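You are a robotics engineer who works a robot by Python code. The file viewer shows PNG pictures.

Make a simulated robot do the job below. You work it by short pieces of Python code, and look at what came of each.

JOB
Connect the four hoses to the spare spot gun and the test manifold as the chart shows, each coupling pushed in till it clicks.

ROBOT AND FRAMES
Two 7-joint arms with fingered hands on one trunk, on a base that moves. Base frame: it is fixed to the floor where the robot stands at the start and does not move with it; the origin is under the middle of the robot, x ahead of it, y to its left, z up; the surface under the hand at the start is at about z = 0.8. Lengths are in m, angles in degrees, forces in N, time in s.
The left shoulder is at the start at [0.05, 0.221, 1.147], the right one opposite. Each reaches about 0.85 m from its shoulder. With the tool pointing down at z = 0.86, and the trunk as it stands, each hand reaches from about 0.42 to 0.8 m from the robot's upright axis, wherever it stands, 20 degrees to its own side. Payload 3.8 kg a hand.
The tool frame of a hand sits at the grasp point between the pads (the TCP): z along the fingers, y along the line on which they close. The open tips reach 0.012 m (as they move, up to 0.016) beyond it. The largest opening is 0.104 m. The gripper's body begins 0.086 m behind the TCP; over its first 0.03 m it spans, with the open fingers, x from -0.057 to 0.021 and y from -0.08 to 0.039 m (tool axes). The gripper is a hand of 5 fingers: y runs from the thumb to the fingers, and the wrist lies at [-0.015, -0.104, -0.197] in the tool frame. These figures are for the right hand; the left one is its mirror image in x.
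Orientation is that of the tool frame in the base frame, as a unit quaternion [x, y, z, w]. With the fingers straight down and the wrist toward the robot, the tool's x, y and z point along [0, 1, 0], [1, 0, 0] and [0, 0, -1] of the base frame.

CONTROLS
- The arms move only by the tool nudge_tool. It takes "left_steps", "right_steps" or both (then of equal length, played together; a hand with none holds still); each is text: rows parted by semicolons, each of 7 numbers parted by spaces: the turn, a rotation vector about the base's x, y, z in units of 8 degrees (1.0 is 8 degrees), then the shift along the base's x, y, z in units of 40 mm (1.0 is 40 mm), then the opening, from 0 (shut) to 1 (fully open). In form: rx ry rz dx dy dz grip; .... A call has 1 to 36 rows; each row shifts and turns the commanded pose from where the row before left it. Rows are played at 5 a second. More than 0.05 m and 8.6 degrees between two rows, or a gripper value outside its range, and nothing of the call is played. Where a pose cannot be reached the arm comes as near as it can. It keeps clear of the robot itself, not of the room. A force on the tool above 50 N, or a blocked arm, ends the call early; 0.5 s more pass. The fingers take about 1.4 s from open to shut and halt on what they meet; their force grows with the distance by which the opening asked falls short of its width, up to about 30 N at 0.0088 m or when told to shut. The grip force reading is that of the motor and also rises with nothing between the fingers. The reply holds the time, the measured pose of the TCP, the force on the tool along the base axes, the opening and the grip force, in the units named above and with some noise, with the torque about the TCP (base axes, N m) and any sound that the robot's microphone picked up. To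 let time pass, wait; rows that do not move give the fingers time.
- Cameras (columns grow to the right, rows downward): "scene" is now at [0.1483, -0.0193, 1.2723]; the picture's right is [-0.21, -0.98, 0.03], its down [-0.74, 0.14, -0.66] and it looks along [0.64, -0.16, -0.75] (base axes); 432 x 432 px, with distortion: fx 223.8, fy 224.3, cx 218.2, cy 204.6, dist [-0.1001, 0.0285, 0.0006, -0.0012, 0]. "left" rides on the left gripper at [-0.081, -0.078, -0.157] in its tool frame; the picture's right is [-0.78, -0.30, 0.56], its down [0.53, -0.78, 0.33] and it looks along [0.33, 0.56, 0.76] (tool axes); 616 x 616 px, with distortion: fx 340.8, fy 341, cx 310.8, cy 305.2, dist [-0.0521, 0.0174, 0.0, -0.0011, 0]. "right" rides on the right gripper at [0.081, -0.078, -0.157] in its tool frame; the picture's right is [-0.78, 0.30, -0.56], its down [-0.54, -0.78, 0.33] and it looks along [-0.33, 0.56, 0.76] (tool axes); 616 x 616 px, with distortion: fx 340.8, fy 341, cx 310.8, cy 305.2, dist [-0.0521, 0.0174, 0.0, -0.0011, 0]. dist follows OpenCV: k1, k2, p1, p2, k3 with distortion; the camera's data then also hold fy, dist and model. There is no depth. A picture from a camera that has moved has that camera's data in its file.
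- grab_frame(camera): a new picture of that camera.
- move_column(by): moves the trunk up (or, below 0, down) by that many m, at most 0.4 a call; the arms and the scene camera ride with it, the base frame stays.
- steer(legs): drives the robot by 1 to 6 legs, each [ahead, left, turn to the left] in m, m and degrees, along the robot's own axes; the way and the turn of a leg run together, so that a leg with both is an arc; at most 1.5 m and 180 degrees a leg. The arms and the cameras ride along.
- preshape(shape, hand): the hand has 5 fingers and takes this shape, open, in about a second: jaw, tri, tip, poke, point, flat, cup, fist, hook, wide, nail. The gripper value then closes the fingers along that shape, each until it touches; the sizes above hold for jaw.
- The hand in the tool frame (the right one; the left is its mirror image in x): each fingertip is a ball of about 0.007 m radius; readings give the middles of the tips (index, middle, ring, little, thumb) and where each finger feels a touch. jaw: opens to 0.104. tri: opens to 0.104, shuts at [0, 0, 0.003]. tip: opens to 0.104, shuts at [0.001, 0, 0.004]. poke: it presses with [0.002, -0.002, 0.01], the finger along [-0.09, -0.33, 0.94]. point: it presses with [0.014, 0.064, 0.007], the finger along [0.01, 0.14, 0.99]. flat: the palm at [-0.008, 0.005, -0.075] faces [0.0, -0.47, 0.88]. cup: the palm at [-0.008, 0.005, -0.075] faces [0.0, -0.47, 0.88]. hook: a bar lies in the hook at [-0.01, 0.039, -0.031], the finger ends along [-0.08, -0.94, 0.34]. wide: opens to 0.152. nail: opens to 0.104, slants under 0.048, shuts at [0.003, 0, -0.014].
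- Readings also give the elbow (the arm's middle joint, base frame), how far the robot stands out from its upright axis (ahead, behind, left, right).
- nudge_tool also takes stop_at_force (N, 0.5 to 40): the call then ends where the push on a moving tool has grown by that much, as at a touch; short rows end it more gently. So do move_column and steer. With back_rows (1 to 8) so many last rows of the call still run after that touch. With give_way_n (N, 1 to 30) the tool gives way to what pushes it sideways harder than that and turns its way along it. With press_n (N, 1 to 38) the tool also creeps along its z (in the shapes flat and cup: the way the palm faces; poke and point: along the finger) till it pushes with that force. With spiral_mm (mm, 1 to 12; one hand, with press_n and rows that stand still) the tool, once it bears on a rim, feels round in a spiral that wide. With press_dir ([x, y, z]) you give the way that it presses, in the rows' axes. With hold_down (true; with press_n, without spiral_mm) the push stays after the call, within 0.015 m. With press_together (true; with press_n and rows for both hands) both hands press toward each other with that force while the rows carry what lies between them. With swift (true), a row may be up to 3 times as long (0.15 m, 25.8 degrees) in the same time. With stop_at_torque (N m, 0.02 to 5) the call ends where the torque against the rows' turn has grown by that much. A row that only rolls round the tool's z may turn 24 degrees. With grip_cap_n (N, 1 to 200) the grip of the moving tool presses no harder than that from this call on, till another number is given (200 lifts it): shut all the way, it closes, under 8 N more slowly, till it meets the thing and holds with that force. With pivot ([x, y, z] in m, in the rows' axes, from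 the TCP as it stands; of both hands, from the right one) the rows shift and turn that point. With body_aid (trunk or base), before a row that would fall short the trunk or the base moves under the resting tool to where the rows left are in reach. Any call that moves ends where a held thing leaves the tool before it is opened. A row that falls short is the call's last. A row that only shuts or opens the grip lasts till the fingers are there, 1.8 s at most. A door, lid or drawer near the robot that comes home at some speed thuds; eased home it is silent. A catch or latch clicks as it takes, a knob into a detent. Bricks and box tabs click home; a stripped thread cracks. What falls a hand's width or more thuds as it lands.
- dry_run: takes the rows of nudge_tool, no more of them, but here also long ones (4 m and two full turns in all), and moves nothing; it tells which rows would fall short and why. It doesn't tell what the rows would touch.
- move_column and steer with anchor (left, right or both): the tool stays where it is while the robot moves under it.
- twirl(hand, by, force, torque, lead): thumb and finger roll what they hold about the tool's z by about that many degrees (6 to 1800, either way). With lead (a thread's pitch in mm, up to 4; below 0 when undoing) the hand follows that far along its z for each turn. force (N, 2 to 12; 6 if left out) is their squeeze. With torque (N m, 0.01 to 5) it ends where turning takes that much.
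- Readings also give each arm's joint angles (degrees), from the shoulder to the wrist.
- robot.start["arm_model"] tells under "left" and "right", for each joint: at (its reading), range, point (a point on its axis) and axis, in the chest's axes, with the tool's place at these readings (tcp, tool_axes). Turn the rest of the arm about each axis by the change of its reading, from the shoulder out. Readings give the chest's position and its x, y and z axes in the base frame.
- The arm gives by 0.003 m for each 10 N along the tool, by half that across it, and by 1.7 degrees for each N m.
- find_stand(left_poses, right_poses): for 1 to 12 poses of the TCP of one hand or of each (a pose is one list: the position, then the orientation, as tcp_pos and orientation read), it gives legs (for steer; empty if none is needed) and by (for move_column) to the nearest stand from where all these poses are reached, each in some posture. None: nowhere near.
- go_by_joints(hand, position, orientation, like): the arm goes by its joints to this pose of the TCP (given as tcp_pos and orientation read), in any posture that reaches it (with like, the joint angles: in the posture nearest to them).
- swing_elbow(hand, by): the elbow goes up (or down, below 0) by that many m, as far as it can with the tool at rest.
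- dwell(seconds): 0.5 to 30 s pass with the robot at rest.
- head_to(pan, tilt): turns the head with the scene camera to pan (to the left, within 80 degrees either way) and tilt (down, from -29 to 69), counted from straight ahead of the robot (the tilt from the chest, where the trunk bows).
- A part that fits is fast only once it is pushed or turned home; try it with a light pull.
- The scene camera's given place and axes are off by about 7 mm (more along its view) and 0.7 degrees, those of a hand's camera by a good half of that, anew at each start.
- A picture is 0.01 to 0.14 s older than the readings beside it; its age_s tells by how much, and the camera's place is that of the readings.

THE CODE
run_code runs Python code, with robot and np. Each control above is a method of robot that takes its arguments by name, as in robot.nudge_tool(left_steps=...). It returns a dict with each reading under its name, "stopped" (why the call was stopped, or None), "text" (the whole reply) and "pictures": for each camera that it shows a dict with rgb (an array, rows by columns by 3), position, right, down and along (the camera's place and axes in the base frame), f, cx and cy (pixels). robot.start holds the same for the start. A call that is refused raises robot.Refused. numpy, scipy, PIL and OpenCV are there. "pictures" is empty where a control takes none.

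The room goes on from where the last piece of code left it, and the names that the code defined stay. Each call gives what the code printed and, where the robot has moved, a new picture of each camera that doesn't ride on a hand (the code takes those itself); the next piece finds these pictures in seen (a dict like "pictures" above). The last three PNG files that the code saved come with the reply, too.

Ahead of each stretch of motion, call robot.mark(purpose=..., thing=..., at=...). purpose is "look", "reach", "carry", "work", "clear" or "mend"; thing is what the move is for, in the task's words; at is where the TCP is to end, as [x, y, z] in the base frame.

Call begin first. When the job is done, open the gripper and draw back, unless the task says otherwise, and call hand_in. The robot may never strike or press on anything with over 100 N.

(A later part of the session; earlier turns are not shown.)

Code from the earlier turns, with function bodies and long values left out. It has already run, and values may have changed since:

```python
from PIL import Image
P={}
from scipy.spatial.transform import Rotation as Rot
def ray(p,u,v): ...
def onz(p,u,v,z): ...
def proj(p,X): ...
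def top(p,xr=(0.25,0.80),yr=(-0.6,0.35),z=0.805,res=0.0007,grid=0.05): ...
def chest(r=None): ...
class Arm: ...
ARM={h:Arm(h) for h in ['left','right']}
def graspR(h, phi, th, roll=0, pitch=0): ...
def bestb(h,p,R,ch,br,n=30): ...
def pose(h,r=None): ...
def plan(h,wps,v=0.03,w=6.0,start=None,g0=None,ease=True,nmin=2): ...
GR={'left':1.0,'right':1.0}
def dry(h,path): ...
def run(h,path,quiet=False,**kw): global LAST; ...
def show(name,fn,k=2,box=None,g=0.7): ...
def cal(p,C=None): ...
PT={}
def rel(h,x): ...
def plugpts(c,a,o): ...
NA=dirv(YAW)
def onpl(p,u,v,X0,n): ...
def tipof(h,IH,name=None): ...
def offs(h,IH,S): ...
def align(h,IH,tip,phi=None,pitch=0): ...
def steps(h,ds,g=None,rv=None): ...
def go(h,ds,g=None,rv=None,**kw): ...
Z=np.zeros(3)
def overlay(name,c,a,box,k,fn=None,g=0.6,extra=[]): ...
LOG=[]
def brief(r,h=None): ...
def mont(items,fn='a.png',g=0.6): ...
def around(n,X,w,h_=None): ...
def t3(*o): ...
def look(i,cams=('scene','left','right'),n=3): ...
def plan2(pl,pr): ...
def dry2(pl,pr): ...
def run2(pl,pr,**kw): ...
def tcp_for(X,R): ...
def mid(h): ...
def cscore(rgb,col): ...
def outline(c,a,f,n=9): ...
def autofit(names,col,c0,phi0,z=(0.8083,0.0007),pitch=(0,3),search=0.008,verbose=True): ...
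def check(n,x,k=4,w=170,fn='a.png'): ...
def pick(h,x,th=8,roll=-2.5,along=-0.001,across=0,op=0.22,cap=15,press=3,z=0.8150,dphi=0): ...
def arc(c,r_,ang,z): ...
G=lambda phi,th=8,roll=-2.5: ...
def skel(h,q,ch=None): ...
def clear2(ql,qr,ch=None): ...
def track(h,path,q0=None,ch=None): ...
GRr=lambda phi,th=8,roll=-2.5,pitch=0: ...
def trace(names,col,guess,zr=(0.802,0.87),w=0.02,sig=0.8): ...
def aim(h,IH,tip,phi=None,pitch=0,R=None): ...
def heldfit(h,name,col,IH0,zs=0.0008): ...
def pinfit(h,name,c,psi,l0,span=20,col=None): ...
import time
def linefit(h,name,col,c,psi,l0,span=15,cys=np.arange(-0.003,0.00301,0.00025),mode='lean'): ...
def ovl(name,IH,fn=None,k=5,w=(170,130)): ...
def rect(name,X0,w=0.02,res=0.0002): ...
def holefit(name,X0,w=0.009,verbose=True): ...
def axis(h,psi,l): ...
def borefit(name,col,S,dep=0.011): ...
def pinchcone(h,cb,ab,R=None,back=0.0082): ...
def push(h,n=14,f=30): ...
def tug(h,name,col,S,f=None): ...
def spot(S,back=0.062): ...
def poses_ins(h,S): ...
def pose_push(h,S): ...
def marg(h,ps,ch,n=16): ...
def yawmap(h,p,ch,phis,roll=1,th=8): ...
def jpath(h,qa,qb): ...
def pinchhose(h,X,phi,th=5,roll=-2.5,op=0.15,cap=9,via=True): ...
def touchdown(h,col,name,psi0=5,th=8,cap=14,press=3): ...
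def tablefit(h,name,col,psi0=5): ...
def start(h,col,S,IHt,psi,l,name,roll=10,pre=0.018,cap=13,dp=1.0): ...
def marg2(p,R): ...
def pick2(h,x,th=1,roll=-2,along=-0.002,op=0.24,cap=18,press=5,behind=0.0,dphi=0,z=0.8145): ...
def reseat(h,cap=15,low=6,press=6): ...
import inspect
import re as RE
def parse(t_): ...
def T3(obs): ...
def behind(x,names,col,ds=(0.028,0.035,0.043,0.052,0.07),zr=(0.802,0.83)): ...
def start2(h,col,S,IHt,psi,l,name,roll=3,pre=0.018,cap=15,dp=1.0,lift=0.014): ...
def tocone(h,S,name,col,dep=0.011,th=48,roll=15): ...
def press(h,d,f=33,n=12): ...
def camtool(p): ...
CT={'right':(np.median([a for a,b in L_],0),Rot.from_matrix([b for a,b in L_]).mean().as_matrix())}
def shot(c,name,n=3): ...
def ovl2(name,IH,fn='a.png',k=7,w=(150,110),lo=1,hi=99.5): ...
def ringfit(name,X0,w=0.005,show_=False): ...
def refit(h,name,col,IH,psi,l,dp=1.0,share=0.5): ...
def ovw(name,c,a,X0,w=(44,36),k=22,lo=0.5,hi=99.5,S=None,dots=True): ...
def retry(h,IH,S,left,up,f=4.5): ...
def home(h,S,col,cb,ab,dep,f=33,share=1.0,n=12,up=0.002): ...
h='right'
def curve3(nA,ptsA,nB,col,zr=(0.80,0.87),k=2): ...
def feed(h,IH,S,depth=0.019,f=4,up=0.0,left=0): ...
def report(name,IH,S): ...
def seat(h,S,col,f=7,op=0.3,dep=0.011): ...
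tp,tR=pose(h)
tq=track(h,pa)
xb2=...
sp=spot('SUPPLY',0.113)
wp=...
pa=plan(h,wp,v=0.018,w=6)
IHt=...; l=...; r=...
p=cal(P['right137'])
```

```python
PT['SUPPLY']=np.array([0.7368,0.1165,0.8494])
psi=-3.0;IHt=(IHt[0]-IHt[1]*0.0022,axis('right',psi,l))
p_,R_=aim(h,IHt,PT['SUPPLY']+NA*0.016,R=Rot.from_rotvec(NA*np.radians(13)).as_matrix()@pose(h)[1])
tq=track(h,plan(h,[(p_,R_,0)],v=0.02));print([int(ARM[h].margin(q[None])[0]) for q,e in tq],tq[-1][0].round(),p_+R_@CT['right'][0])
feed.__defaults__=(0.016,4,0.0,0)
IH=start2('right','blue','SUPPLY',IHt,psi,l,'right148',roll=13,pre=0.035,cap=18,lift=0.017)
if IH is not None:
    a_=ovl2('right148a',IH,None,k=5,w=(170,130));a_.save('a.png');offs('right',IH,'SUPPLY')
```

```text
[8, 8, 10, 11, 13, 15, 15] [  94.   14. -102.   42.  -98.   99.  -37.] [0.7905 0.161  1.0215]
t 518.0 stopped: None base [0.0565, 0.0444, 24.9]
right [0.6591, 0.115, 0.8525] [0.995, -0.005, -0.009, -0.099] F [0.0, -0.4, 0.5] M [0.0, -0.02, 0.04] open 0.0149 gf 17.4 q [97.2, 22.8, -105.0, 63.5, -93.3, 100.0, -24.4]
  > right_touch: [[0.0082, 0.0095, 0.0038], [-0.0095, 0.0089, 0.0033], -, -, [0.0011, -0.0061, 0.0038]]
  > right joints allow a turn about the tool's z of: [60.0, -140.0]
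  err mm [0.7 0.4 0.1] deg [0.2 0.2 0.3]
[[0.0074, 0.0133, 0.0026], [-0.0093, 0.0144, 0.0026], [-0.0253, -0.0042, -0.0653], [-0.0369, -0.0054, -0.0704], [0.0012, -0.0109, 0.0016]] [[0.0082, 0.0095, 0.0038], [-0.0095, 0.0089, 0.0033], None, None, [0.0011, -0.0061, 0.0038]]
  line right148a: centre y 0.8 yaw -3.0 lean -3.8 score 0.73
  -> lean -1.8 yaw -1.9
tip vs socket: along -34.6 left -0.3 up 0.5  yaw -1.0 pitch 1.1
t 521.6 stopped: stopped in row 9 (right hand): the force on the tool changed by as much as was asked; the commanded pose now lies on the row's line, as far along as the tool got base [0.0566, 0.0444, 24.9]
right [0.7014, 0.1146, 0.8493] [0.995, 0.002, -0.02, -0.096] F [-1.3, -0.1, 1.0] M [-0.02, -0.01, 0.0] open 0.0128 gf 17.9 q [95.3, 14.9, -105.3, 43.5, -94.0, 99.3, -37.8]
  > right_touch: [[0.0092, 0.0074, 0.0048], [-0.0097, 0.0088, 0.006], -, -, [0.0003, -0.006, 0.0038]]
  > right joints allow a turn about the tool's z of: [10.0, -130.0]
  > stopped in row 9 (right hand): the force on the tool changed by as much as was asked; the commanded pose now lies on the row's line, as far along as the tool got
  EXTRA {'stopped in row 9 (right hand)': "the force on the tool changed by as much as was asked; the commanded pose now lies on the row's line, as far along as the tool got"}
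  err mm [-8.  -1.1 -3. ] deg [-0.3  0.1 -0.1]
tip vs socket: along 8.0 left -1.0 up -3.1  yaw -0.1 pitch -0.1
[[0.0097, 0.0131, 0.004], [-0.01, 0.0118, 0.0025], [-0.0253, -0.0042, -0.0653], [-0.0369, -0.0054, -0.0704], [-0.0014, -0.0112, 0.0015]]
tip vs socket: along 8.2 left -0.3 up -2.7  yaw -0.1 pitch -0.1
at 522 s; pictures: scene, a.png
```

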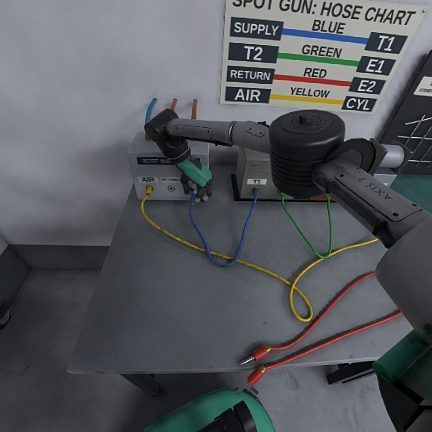

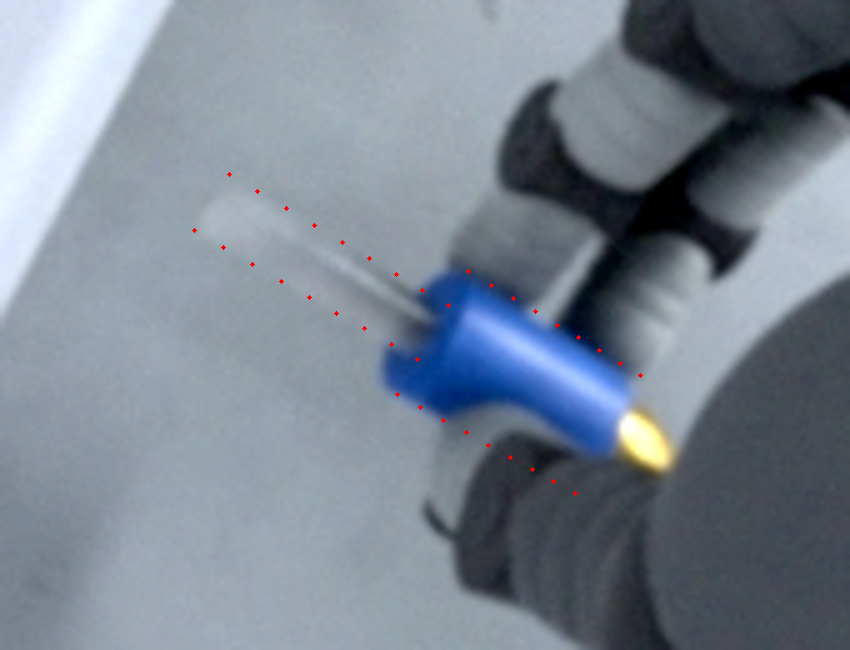

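```python
shot('left','left149',3);shot('scene','scene149',3)
tp,tR=pose('right');a_=ovw('left149',tp+tR@IH[0],tR@IH[1],PT['SUPPLY']-NA*0.02,S='SUPPLY',k=12,w=(60,56));b_=ovw('scene149',tp+tR@IH[0],tR@IH[1],PT['SUPPLY']-NA*0.02,S='SUPPLY',k=20,w=(34,34))
im=Image.new('RGB',(1400,680));im.paste(a_,(0,0));im.paste(b_,(720,0));im.save('a.png')
print(LOG[-1])
```

```text
time_s: 521.6
left_tcp_pos: [0.2971, 0.3817, 0.9415]
left_orientation: [0.993, 0.089, -0.069, 0.03]
left_contact_force: [1.4, -0.4, -0.4]
left_moment: [0.0, -0.04, 0.01]
left_opening: 0.0243
left_grasp_force: 0.0
left_shape: tri
left_fingertips: [[-0.0082, 0.0195, 0.004], [0.009, 0.0202, 0.0039], [0.025, -0.007, -0.0552], [0.0359, -0.009, -0.0619], [0.0001, -0.0205, 0.0028]]
left_joint angles: [68.6, 71.5, -60.9, 113.5, 121.5, -84.0, -63.0]
left_elbow: [-0.0034, 0.5522, 1.108]
right_tcp_pos: [0.7014, 0.1146, 0.8493]
right_orientation: [0.995, 0.002, -0.02, -0.096]
right_contact_force: [-1.3, -0.1, 1.0]
right_moment: [-0.02, -0.01, 0.0]
right_opening: 0.0128
right_grasp_force: 17.9
right_shape: tri
right_fingertips: [[0.0097, 0.0131, 0.004], [-0.01, 0.0118, 0.0025], [-0.0253, -0.0042, -0.0653], [-0.0369, -0.0054, -0.0704], [-0.0014, -0.0112, 0.0015]]
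right_touch: [[0.0092, 0.0074, 0.0048], [-0.0097, 0.0088, 0.006], -, -, [0.0003, -0.006, 0.0038]]
right_joint angles: [95.3, 14.9, -105.3, 43.5, -94.0, 99.3, -37.8]
right_elbow: [0.4789, -0.0587, 1.1327]
right joints allow a turn about the tool's z of: [10.0, -130.0]
trunk travel left (down, up): [-0.23, 0.227]
robot x, y, heading: [0.0566, 0.0444, 24.9]
stands out: [0.692, 0.389, 0.563, 0.357]
chest position: [0.0655, 0.0474, 1.157]
chest axes: [[0.8989, 0.4166, -0.1353], [-0.4205, 0.9073, -0.0002], [0.1227, 0.057, 0.9908]]
head pan, tilt: [-25.1, 35.9]
stopped in row 9 (right hand): the force on the tool changed by as much as was asked; the commanded pose now lies on the row's line, as far along as the tool got
at 522 s; pictures: a.png
```

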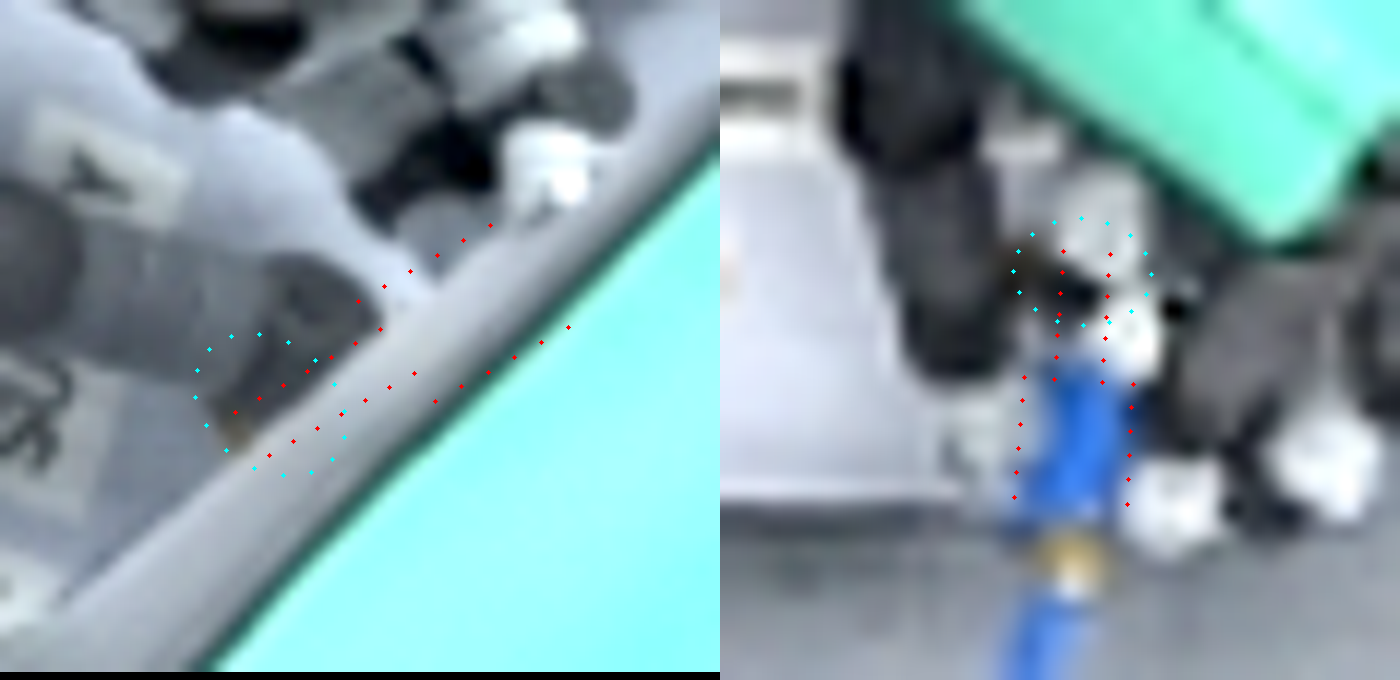

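```python
robot.mark(purpose='work',thing='blue hose coupling into SUPPLY',at=(pose(h)[0]+NA*0.008+[0,0,0.0035]).tolist())
r=robot.nudge_tool(right_steps=steps(h,[[0,0,0.0025],NA*0.002+[0,0,0.0015],NA*0.003+[0,0,0.0003],NA*0.003,NA*0.002],0),stop_at_force=7);brief(r,h);offs(h,IH,'SUPPLY');print(r['right_fingertips'])
shot('scene','scene150',2);shot('right','right150',1);offs(h,IH,'SUPPLY');tp,tR=pose('right');ovw('scene150',tp+tR@IH[0],tR@IH[1],PT['SUPPLY']-NA*0.02,S='SUPPLY',k=20,w=(34,34)).save('a.png')
```

```text
t 523.2 stopped: stopped in row 5 (right hand): the force on the tool changed by as much as was asked; the commanded pose now lies on the row's line, as far along as the tool got base [0.0566, 0.0444, 24.9]
right [0.7058, 0.1164, 0.8561] [0.995, 0.001, -0.02, -0.097] F [-2.4, -0.4, 0.1] M [-0.03, 0.04, -0.01] open 0.0125 gf 18.1 q [95.6, 13.8, -105.1, 41.2, -93.9, 99.8, -39.3]
  > right_touch: [[0.0083, 0.008, 0.0052], [-0.0091, 0.0079, 0.0057], -, -, [-0.0003, -0.0058, 0.0039]]
  > right joints allow a turn about the tool's z of: [10.0, -130.0]
  > stopped in row 5 (right hand): the force on the tool changed by as much as was asked; the commanded pose now lies on the row's line, as far along as the tool got
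  EXTRA {'stopped in row 5 (right hand)': "the force on the tool changed by as much as was asked; the commanded pose now lies on the row's line, as far along as the tool got"}
tip vs socket: along 12.4 left 0.6 up 3.7  yaw -0.2 pitch -0.1
[[0.0079, 0.0132, 0.0036], [-0.0091, 0.0114, 0.0021], [-0.0253, -0.0042, -0.0653], [-0.0369, -0.0054, -0.0704], [0.0002, -0.0106, 0.0027]]
tip vs socket: along 12.1 left 0.5 up 3.4  yaw -0.2 pitch -0.1
at 523 s; pictures: scene, a.png
```

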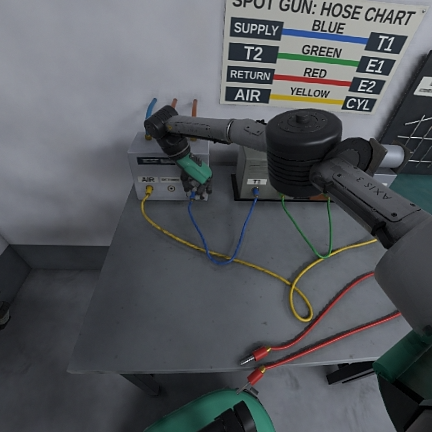

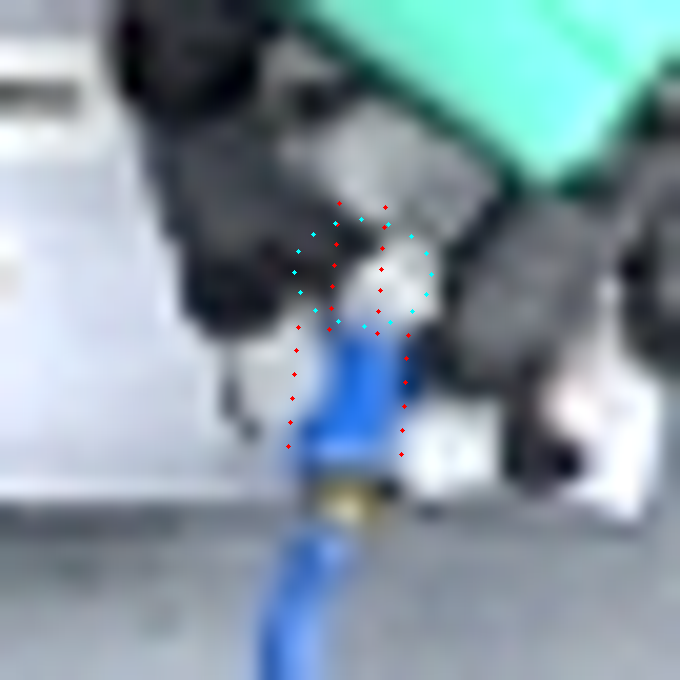

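```python
p0=pose(h)[0]
r=robot.nudge_tool(right_steps=steps(h,[[0,0,-0.0015]+NA*0.002,NA*0.003,NA*0.003,NA*0.003],0),stop_at_force=8);brief(r,h);offs(h,IH,'SUPPLY');print(r['right_fingertips'])
adv=(pose(h)[0]-p0)@NA
r=robot.nudge_tool(right_steps=steps(h,[Z],0.3));GR[h]=0.3;brief(r,h)
cb,ab,dep=tocone('right','SUPPLY','right151','blue',dep=min(0.011+adv,0.02))
```

```text
t 524.7 stopped: stopped in row 4 (right hand): the force on the tool changed by as much as was asked; the commanded pose now lies on the row's line, as far along as the tool got base [0.0566, 0.0444, 24.9]
right [0.7063, 0.1164, 0.8554] [0.995, 0.003, -0.025, -0.097] F [-4.8, -1.4, 1.8] M [-0.01, 0.05, 0.0] open 0.0122 gf 18.0 q [95.3, 13.2, -105.1, 39.6, -93.9, 99.8, -40.4]
  > right_touch: [[0.0084, 0.0084, 0.0046], [-0.0064, 0.0088, 0.0061], -, -, [0.0003, -0.0062, 0.0042]]
  > right joints allow a turn about the tool's z of: [10.0, -130.0]
  > stopped in row 4 (right hand): the force on the tool changed by as much as was asked; the commanded pose now lies on the row's line, as far along as the tool got
  EXTRA {'stopped in row 4 (right hand)': "the force on the tool changed by as much as was asked; the commanded pose now lies on the row's line, as far along as the tool got"}
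tip vs socket: along 12.9 left 0.8 up 2.6  yaw 0.1 pitch -0.7
[[0.0079, 0.0132, 0.0036], [-0.0079, 0.012, 0.0022], [-0.0253, -0.0042, -0.0653], [-0.0369, -0.0054, -0.0704], [-0.0006, -0.0097, 0.0018]]
t 526.6 stopped: None base [0.0565, 0.0444, 24.9]
right [0.7075, 0.1159, 0.8552] [0.995, 0.003, -0.024, -0.097] F [-0.6, 0.6, 0.1] M [-0.04, -0.02, -0.02] open 0.0324 gf 0.0 q [95.3, 13.4, -105.1, 40.0, -94.0, 99.7, -40.1]
  > left_mean force: [0.02, 0.09, -0.21]
  > right_mean force: [-1.5, -0.8, 0.63]
  > right joints allow a turn about the tool's z of: [10.0, -130.0]
margins [15, 16, 18, 20, 22, 23, 24, 23, 23, 22, 21]
t 529.0 stopped: None base [0.0565, 0.0444, 24.9]
right [0.6805, 0.1145, 0.8548] [0.904, -0.038, 0.404, -0.13] F [0.1, -0.4, -0.4] M [0.01, 0.0, 0.01] open 0.0302 gf 0.1 q [99.0, 26.1, -117.0, 91.0, -127.8, 93.8, 28.1]
  > right joints allow a turn about the tool's z of: [220.0, -70.0]
  err mm [ 1.1  0.7 -0.9] deg [ 0.4 -0.4 -0.1]
t 530.1 stopped: None base [0.0565, 0.0444, 24.9]
right [0.6807, 0.114, 0.8547] [0.905, -0.037, 0.404, -0.131] F [-1.1, -0.2, -0.3] M [0.02, -0.01, -0.01] open 0.0985 gf 0.0 q [99.0, 26.2, -117.0, 91.0, -127.7, 93.7, 28.1]
bore SUPPLY: depth 11.8 mm yaw 2.4 pitch 3.3 score 17.6
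at 531 s; pictures: scene, a.png
```

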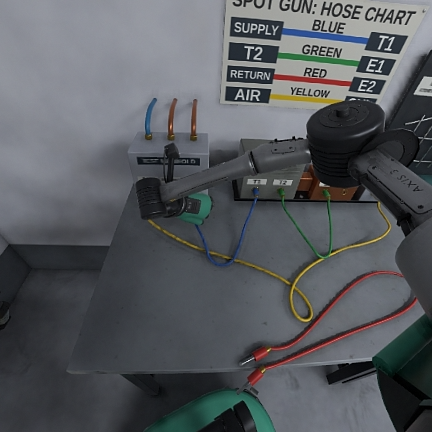

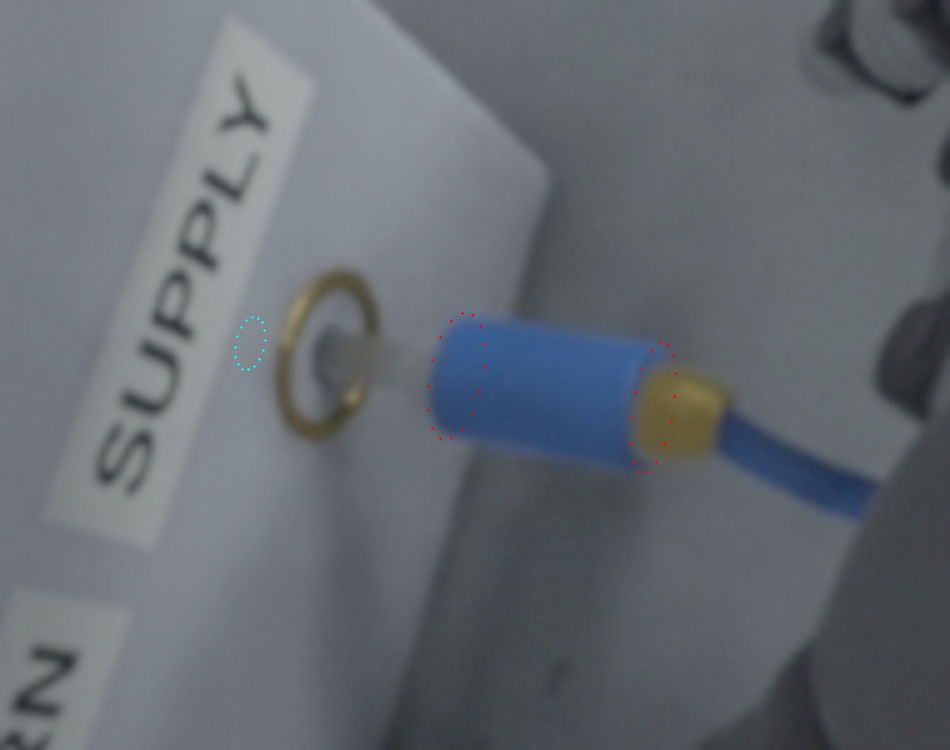

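```python
r=home('right','SUPPLY','blue',cb-[0,0,0.0005],ab,dep,f=33,n=13,up=0.002,share=1.0)
if r.get('heard') and 'snap' in r['heard']:
    robot.mark(purpose='work',thing='blue hose coupling in SUPPLY, light pull',at=(pose('right')[0]-NA*0.003).tolist())
    tug('right','right152','blue','SUPPLY',f=min(34,-np.array(r['right_contact_force'])@NA+2))
    look(152,('scene','left'));show('scene152','a.png',k=2.5);show('right152','c.png',k=1.6)
else:
    shot('right','right152',1);cb2,ab2,d2=borefit('right152','blue','SUPPLY',0.02);overlay('right152',cb2,ab2,around('right152',cb2,190,150),5,'a.png')
```

```text
err [-0.6 -0.6 -0.7]
t 538.5 stopped: None base [0.0565, 0.0444, 24.9]
right [0.6803, 0.1118, 0.8486] [0.905, -0.038, 0.404, -0.13] F [-1.7, -1.2, 1.3] M [0.02, 0.05, -0.09] open 0.0 gf 19.6 q [98.4, 26.3, -117.4, 90.8, -128.1, 93.3, 28.3]
  > left_mean force: [-0.16, 0.19, -0.43]
  > right_mean force: [-1.89, -1.15, 0.15]
  > right_touch: [[0.0016, 0.0028, 0.0069], -, -, -, [0.0008, -0.0054, 0.0041]]
  > right joints allow a turn about the tool's z of: [230.0, -70.0]
mid vs cone along -1.5 left 1.6 up -0.0 [0.0009, 0.0077, 0.0048] [-0.0007, -0.0106, 0.0033]
straighten [-0.1  2.2  5.6]
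t 541.5 stopped: None base [0.0563, 0.0444, 24.9]
right [0.7057, 0.1142, 0.854] [0.908, -0.039, 0.398, -0.128] F [-31.5, -2.3, 1.4] M [0.07, 0.18, -0.26] open 0.0 gf 30.1 q [98.2, 24.9, -116.6, 84.0, -126.8, 90.5, 23.0]
  > left_mean force: [0.05, 0.13, -0.02]
  > right_mean force: [-20.77, -1.88, -0.51]
  > right_touch: [[0.0017, 0.0075, 0.006], -, -, -, [-0.0047, -0.0049, 0.0031]]
  > right joints allow a turn about the tool's z of: [240.0, -70.0]
  > heard: snap
  EXTRA {'heard': 'snap'}
advanced 25.5 mm heard snap [[0.0008, 0.0103, 0.005], [-0.009, -0.002, -0.058], [-0.0246, -0.0051, -0.0646], [-0.0373, -0.0056, -0.0697], [-0.0061, -0.0085, 0.0027]]
t 543.0 stopped: None base [0.0565, 0.0444, 24.9]
right [0.7004, 0.1132, 0.8558] [0.903, -0.039, 0.407, -0.128] F [9.3, 0.8, -1.1] M [0.0, -0.03, -0.13] open 0.0 gf 24.7 q [98.6, 25.6, -116.7, 87.2, -128.1, 92.3, 25.8]
  > left_mean force: [-0.43, -0.17, -0.02]
  > right_mean force: [9.54, 0.92, -1.51]
  > right_touch: [[0.0007, 0.0049, 0.0071], -, -, -, [-0.0035, -0.004, 0.0045]]
  > right joints allow a turn about the tool's z of: [230.0, -70.0]
pull 9.6 N
t 543.7 stopped: None base [0.0564, 0.0444, 24.9]
right [0.6976, 0.1147, 0.8546] [0.904, -0.037, 0.406, -0.128] F [-1.1, 0.4, -0.3] M [-0.03, 0.02, -0.02] open 0.0271 gf 0.2 q [98.5, 25.6, -116.7, 87.3, -128.0, 92.3, 25.7]
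  > right joints allow a turn about the tool's z of: [230.0, -70.0]
bore SUPPLY: depth 30.5 mm yaw 4.2 pitch 1.0 score 16.3
at 544 s; pictures: scene, a.png, c.png
```

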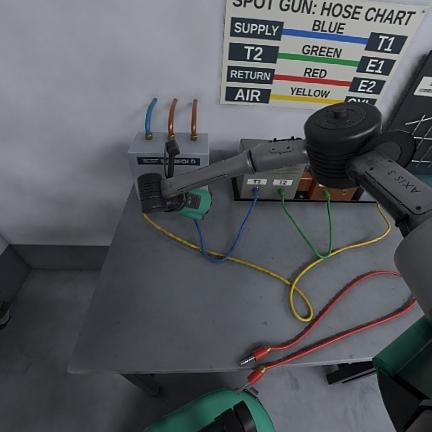

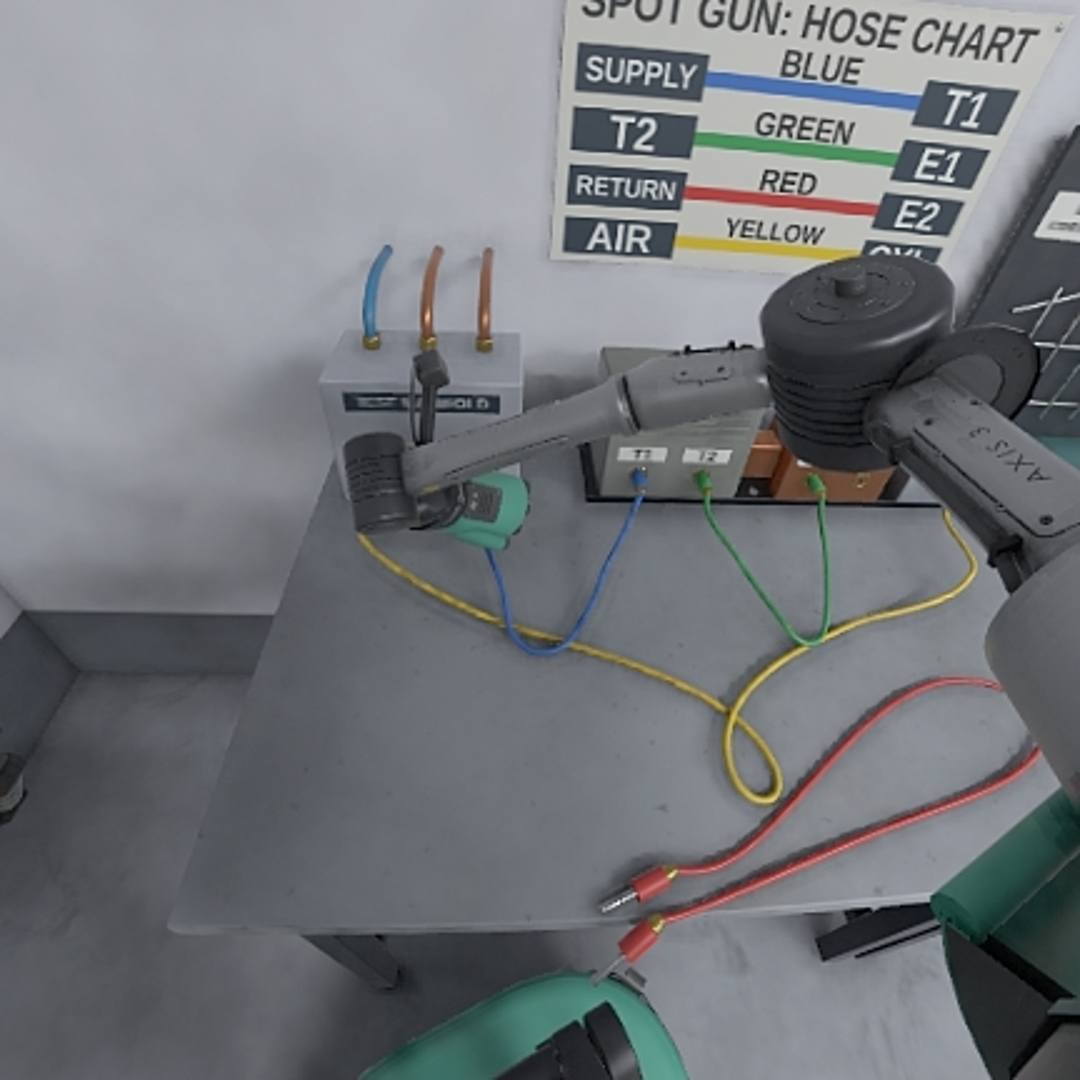

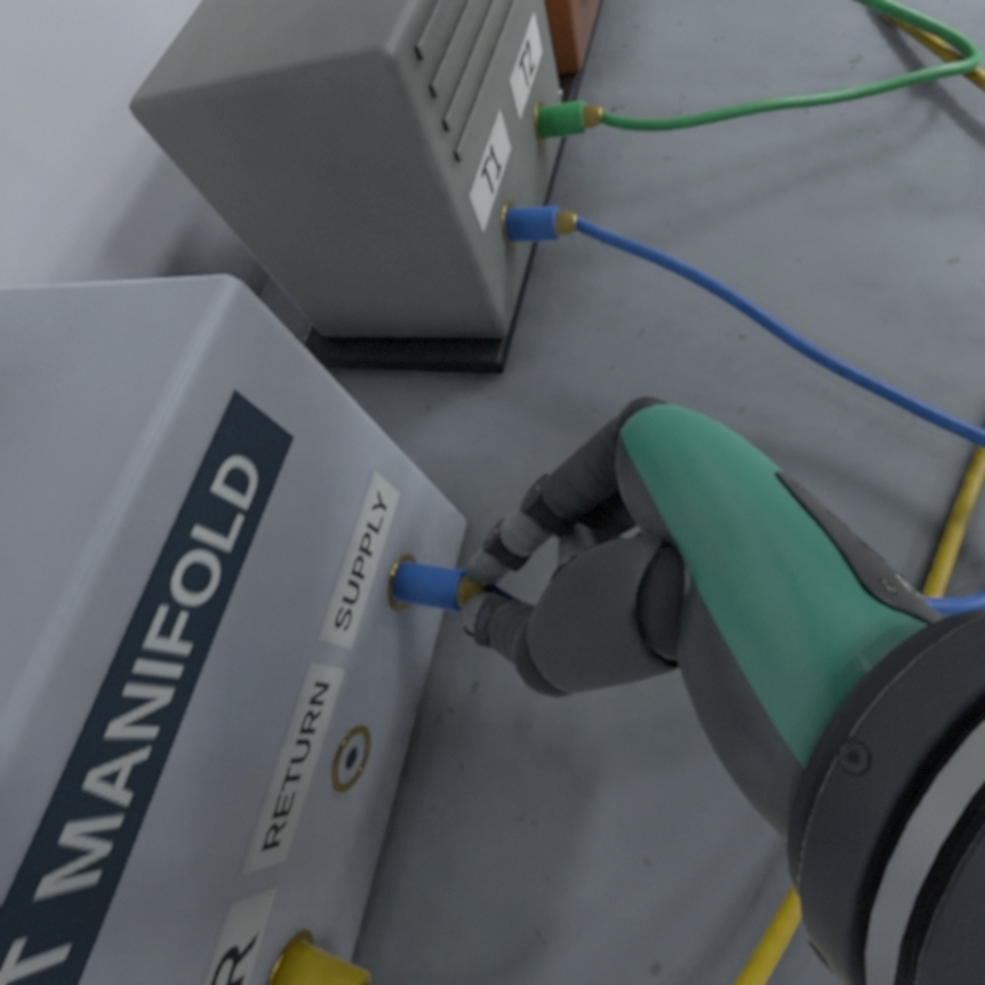

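```python
V_=['right106','left104','scene104','right107']
xr1=autofit(['right106','left129','scene129'],'red',[0.313,-0.04,0.8083],112,z=(0.8083,0.002),pitch=(0,5));xr2=autofit(['right106','left129','scene129'],'red',[0.277,-0.027,0.805],128,z=(0.806,0.004),pitch=(-5,10))
print('r1 arm');H1=trace(V_,'red',[(0.321,-0.068,92),(0.322,-0.08,95),(0.327,-0.095,110),(0.335,-0.11,120),(0.35,-0.135,125),(0.375,-0.17,128)],w=0.012,zr=(0.798,0.83))
print('r2 arm');H2=trace(V_,'red',[(0.291,-0.05,110),(0.295,-0.062,108),(0.30,-0.08,108),(0.308,-0.105,108),(0.32,-0.145,108)],w=0.012,zr=(0.798,0.83))
print('bend');H3=trace(['right109','right107','left129','scene129','right138'],'red',[(0.43,-0.245,122),(0.465,-0.31,112),(0.485,-0.37,95),(0.483,-0.42,65),(0.455,-0.455,0),(0.42,-0.44,-45),(0.395,-0.40,-68),(0.375,-0.33,-75),(0.355,-0.26,-75)],w=0.015,zr=(0.798,0.84))
mont([('right106',(100,100,320,200),6)],'a.png');mont([('left129',around('left129',[0.31,-0.07,0.808],130,100),9)],'b.png')
```

```text
auto [ 0.3137 -0.0364  0.8096] phi 113.1 pitch 0.6 score 57.0
auto [ 0.2797 -0.0264  0.7969] phi 123.4 pitch 9.7 score 48.7
r1 arm
[ 0.3234 -0.0679  0.81  ] 0.7
[ 0.3252 -0.0797  0.809 ] 0.76
[ 0.3285 -0.0945  0.806 ] 0.77
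[ 0.3353 -0.1098  0.804 ] 0.76
[ 0.35   -0.135   0.8005] 0.64
[ 0.3772 -0.1683  0.8085] 0.46
r2 arm
[ 0.294  -0.0489  0.808 ] 0.74
[ 0.2965 -0.0615  0.8045] 0.81
[ 0.3019 -0.0794  0.8045] 0.76
[ 0.3095 -0.1045  0.8055] 0.78
[ 0.3219 -0.1444  0.807 ] 0.77
bend
[ 0.4302 -0.2449  0.802 ] 0.67
[ 0.4674 -0.309   0.8045] 0.64
[ 0.4868 -0.3698  0.802 ] 0.68
[ 0.4861 -0.4214  0.798 ] 0.68
[ 0.455 -0.462  0.798] 0.44
[ 0.4238 -0.4362  0.8075] 0.23
[ 0.4    -0.398   0.8085] 0.3
[ 0.3725 -0.3307  0.8005] 0.61
[ 0.3556 -0.2598  0.802 ] 0.8
at 544 s; pictures: a.png, b.png
```

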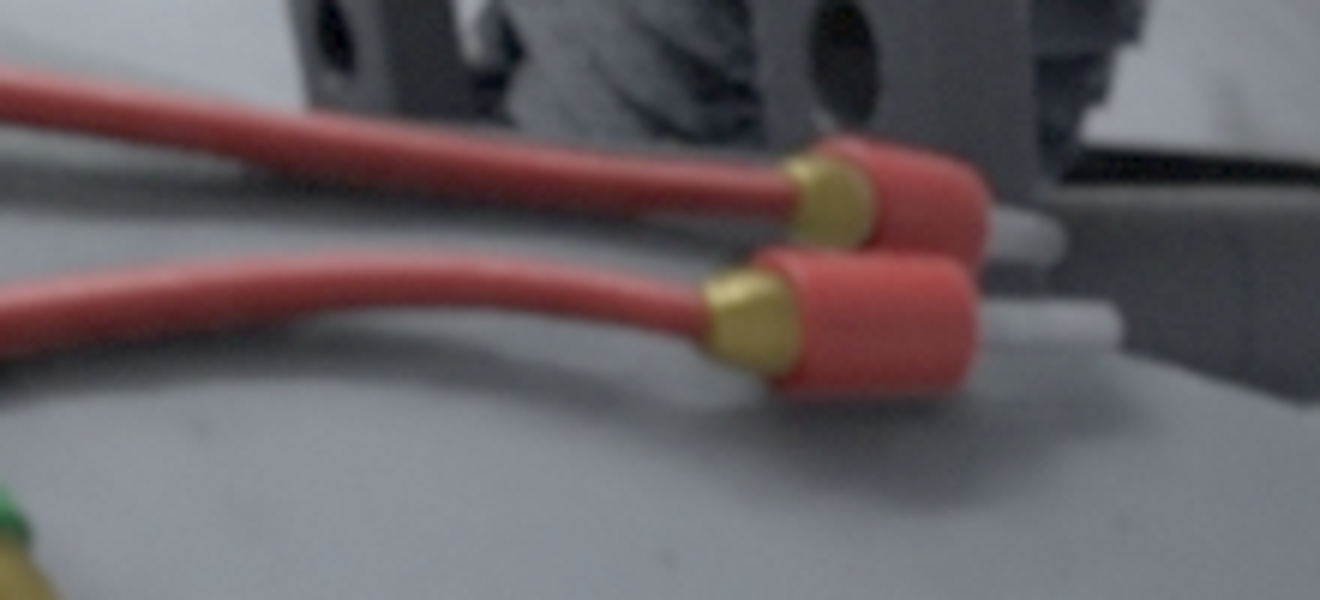

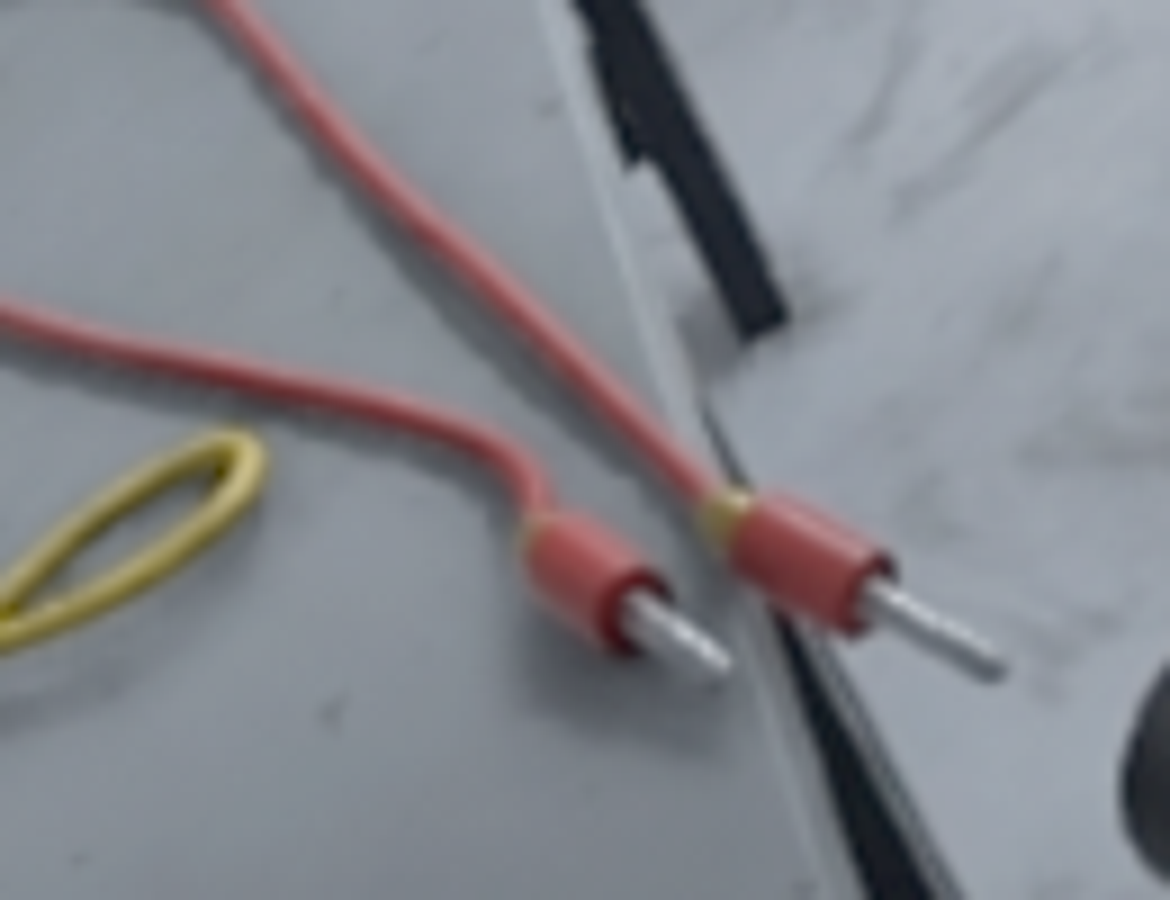

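```python
cN,CN=chest();B0=np.array([0.0565,0.0444,0])
def chm(ahead=0,left=0,turn=0,dz=0):
    Ry=Rot.from_euler('z',24.9,degrees=True).as_matrix();Rt=Rot.from_euler('z',turn,degrees=True).as_matrix()
    return B0+Ry@[ahead,left,0]+Rt@(cN-B0)+[0,0,dz],Rt@CN
def bm(h,p,R,ch):
    o=[bestb(h,p,R,ch,b,16) for b in (1,-1)];return max(o,key=lambda x:x[0])
t0=time.time()
for nm,ch in (('now',chm()),('up.15',chm(dz=0.15)),('back.12',chm(ahead=-0.12))):
    print(nm)
    for hh in ('left','right'):
        for pn,p,fs in (('r2',[0.281,-0.027,0.806],(125,-55)),('r1',[0.324,-0.073,0.814],(95,-85))):
            for f in fs:
                print('  ',hh,pn,f,[bm(hh,p,graspR(hh,f,0,ro),ch) for ro in (0,)])
print(time.time()-t0)
```

```text
now
   left r2 125 [(19, [62, -4, -88, 94, -90, 86, 106])]
   left r2 -55 [(8, [-21, -15, -75, 108, -69, -95, 62])]
   left r1 95 [(-1, None)]
   left r1 -85 [(11, [22, -12, -88, 107, -21, -104, 62])]
   right r2 125 [(-1, None)]
   right r2 -55 [(7, [88, 53, -113, 137, -81, 84, 72])]
   right r1 95 [(-1, None)]
   right r1 -85 [(7, [85, 78, -108, 137, -77, 80, 73])]
up.15
   left r2 125 [(17, [42, -6, -86, 73, -109, 84, 87])]
   left r2 -55 [(18, [5, -5, -85, 88, -40, -95, 92])]
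   left r1 95 [(-1, None)]
   left r1 -85 [(17, [21, -6, -93, 88, -22, -83, 75])]
   right r2 125 [(11, [18, 67, -96, 133, 145, 65, -82])]
   right r2 -55 [(29, [64, 45, -112, 115, -98, 77, 63])]
   right r1 95 [(9, [44, 66, -120, 135, -23, -84, 126])]
   right r1 -85 [(29, [71, 63, -116, 115, -86, 63, 65])]
back.12
   left r2 125 [(17, [75, -6, -91, 73, -75, 86, 87])]
   left r2 -55 [(8, [76, -10, -104, 103, -144, 107, -57])]
   left r1 95 [(-1, None)]
   left r1 -85 [(15, [46, -8, -82, 99, 3, -96, 67])]
   right r2 125 [(-1, None)]
   right r2 -55 [(27, [95, 44, -113, 114, -70, 88, 56])]
   right r1 95 [(-1, None)]
   right r1 -85 [(31, [92, 62, -108, 113, 114, -84, -116])]
3.7832350730895996
at 544 s; pictures: none, as the robot has not moved
```

```python
print(robot.start['arm_model']['left']['range']);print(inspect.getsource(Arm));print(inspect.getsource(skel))
def ymap(h,p,ch,phis,br,th=0,ro=0): return ' '.join('%3d'%bestb(h,p,graspR(h,f,th,ro),ch,br,14)[0] for f in phis)
phis=list(range(-180,180,20));print('      ',' '.join('%3d'%f for f in phis))
for nm,ch in (('now',chm()),('up.12',chm(dz=0.12))):
    print(nm)
    for p in ([0.281,-0.027,0.80],[0.34,0.10,0.84],[0.52,0.17,0.815],[0.64,0.17,0.815]):
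        print(p)
        for br in (1,-1): print('  br%2d'%br,ymap('left',p,ch,phis,br))
```

```text
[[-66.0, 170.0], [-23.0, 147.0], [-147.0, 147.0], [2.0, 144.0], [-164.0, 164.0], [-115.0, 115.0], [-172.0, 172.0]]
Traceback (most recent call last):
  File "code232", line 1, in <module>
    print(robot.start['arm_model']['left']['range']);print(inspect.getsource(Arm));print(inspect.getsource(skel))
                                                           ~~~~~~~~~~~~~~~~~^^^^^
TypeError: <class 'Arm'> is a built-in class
at 544 s; pictures: none, as the robot has not moved
```

```python
def ymap(h,p,ch,phis,br,th=0,ro=0): return ' '.join('%3d'%bestb(h,p,graspR(h,f,th,ro),ch,br,14)[0] for f in phis)
phis=list(range(-180,180,20));print('      ',' '.join('%3d'%f for f in phis))
for nm,ch in (('now',chm()),('up.12',chm(dz=0.12))):
    print(nm)
    for p in ([0.281,-0.027,0.80],[0.34,0.10,0.84],[0.52,0.17,0.815],[0.64,0.17,0.815]):
        print(p)
        for br in (1,-1): print('  br%2d'%br,ymap('left',p,ch,phis,br))
```

```text
       -180 -160 -140 -120 -100 -80 -60 -40 -20   0  20  40  60  80 100 120 140 160
now
[0.281, -0.027, 0.8]
  br 1  24   9  15   8  16  18   7   5  -1  -1  -1  -1  -1   4  11  17  25  31
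  br-1  27  21  18  18  21  19  13   5  -1  -1  -1  -1  -1   4   9  17  22  31
[0.34, 0.1, 0.84]
  br 1  26  18  12   9   8  11  14  15   8   9   7   6  11  19  25  31  41  34
  br-1  26  18  12   9   8  11  17  13   6  -1   2   2   6  20  22  33  35  34
[0.52, 0.17, 0.815]
  br 1  36  36  12  18  32  16  24  19  17   5   5  -1  -1  -1  -1  -1  15  27
  br-1  36  43  46  46  43  41  22  20   8  10   3  -1  -1  -1  -1  -1  16  19
[0.64, 0.17, 0.815]
  br 1  -1  -1  23  10  27  24  17   7  -1  -1  -1  -1  -1  -1  -1  -1  -1  -1
  br-1  -1  -1  23  28  27  24  17   7  -1  -1  -1  -1  -1  -1  -1  -1  -1  -1
up.12
[0.281, -0.027, 0.8]
  br 1  26  13  -1   2  17  25  18   2   2  -1  -1  -1  -1   2   9  16  23  30
  br-1  35  37  34  34  33  23  19  11   3  -1  -1  -1  -1   2   8  16  24  30
[0.34, 0.1, 0.84]
  br 1  37  26  12  -1   5  15  25  17  12  10   5  10  10  12  24  29  38  45
  br-1  39  31  26  23  22  25  27  17  10   2   2   8  13   9  22  31  37  45
[0.52, 0.17, 0.815]
  br 1  26  36  14  31  16  12   5  18  14   6  -1  -1  -1  -1  -1  -1  -1  13
  br-1  28  36  41  43  41  36  30  24  15   2  -1  -1  -1  -1  -1  -1  -1  12
[0.64, 0.17, 0.815]
  br 1  -1  -1  -1  13  19  15   7  -1  -1  -1  -1  -1  -1  -1  -1  -1  -1  -1
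  br-1  -1  -1  -1  16  19  15   7  -1  -1  -1  -1  -1  -1  -1  -1  -1  -1  -1
at 544 s; pictures: none, as the robot has not moved
```

```python
X=np.array([0.42,-0.38,0.805])
print([ (n,round(float(np.linalg.norm(cal(P[n])['position']-X)),2)) for n in P if int(RE.findall(r'\d+',n)[0])>=104 and n.startswith('right') and (cal(P[n])['along']@(X-P[n]['position'])>0.1) and 0<proj(cal(P[n]),X)[0][0]<616 and 0<proj(cal(P[n]),X)[0][1]<616])
ims=[top(cal(P[n]),xr=(0.27,0.53),yr=(-0.50,0.02),z=0.8035,res=0.0008) for n in ('right108','right107','right138','left129','scene137','right139')]
im=Image.new('RGB',(ims[0].width*2,ims[0].height*3))
for i,I in enumerate(ims): im.paste(I,((i%2)*I.width,(i//2)*I.height))
im.save('a.png')
mont([('right108',(260,160,440,340),4),('right109',(330,210,510,390),4)],'b.png')
```

```text
[('right104', 0.5), ('right107', 0.48), ('right108', 0.32), ('right109', 0.37), ('right110', 0.39), ('right111a', 0.44), ('right111b', 0.46), ('right120', 0.46), ('right121', 0.46), ('right122', 0.46), ('right123a', 0.49), ('right123b', 0.51), ('right126', 0.52), ('right138', 0.46), ('right139', 0.49), ('right140', 0.5), ('right141a', 0.54), ('right141b', 0.57), ('right144', 0.6), ('right145', 0.6), ('right146', 0.67), ('right147', 0.67), ('right148a', 0.67), ('right148b', 0.69), ('right150', 0.7)]
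at 544 s; pictures: a.png, b.png
```

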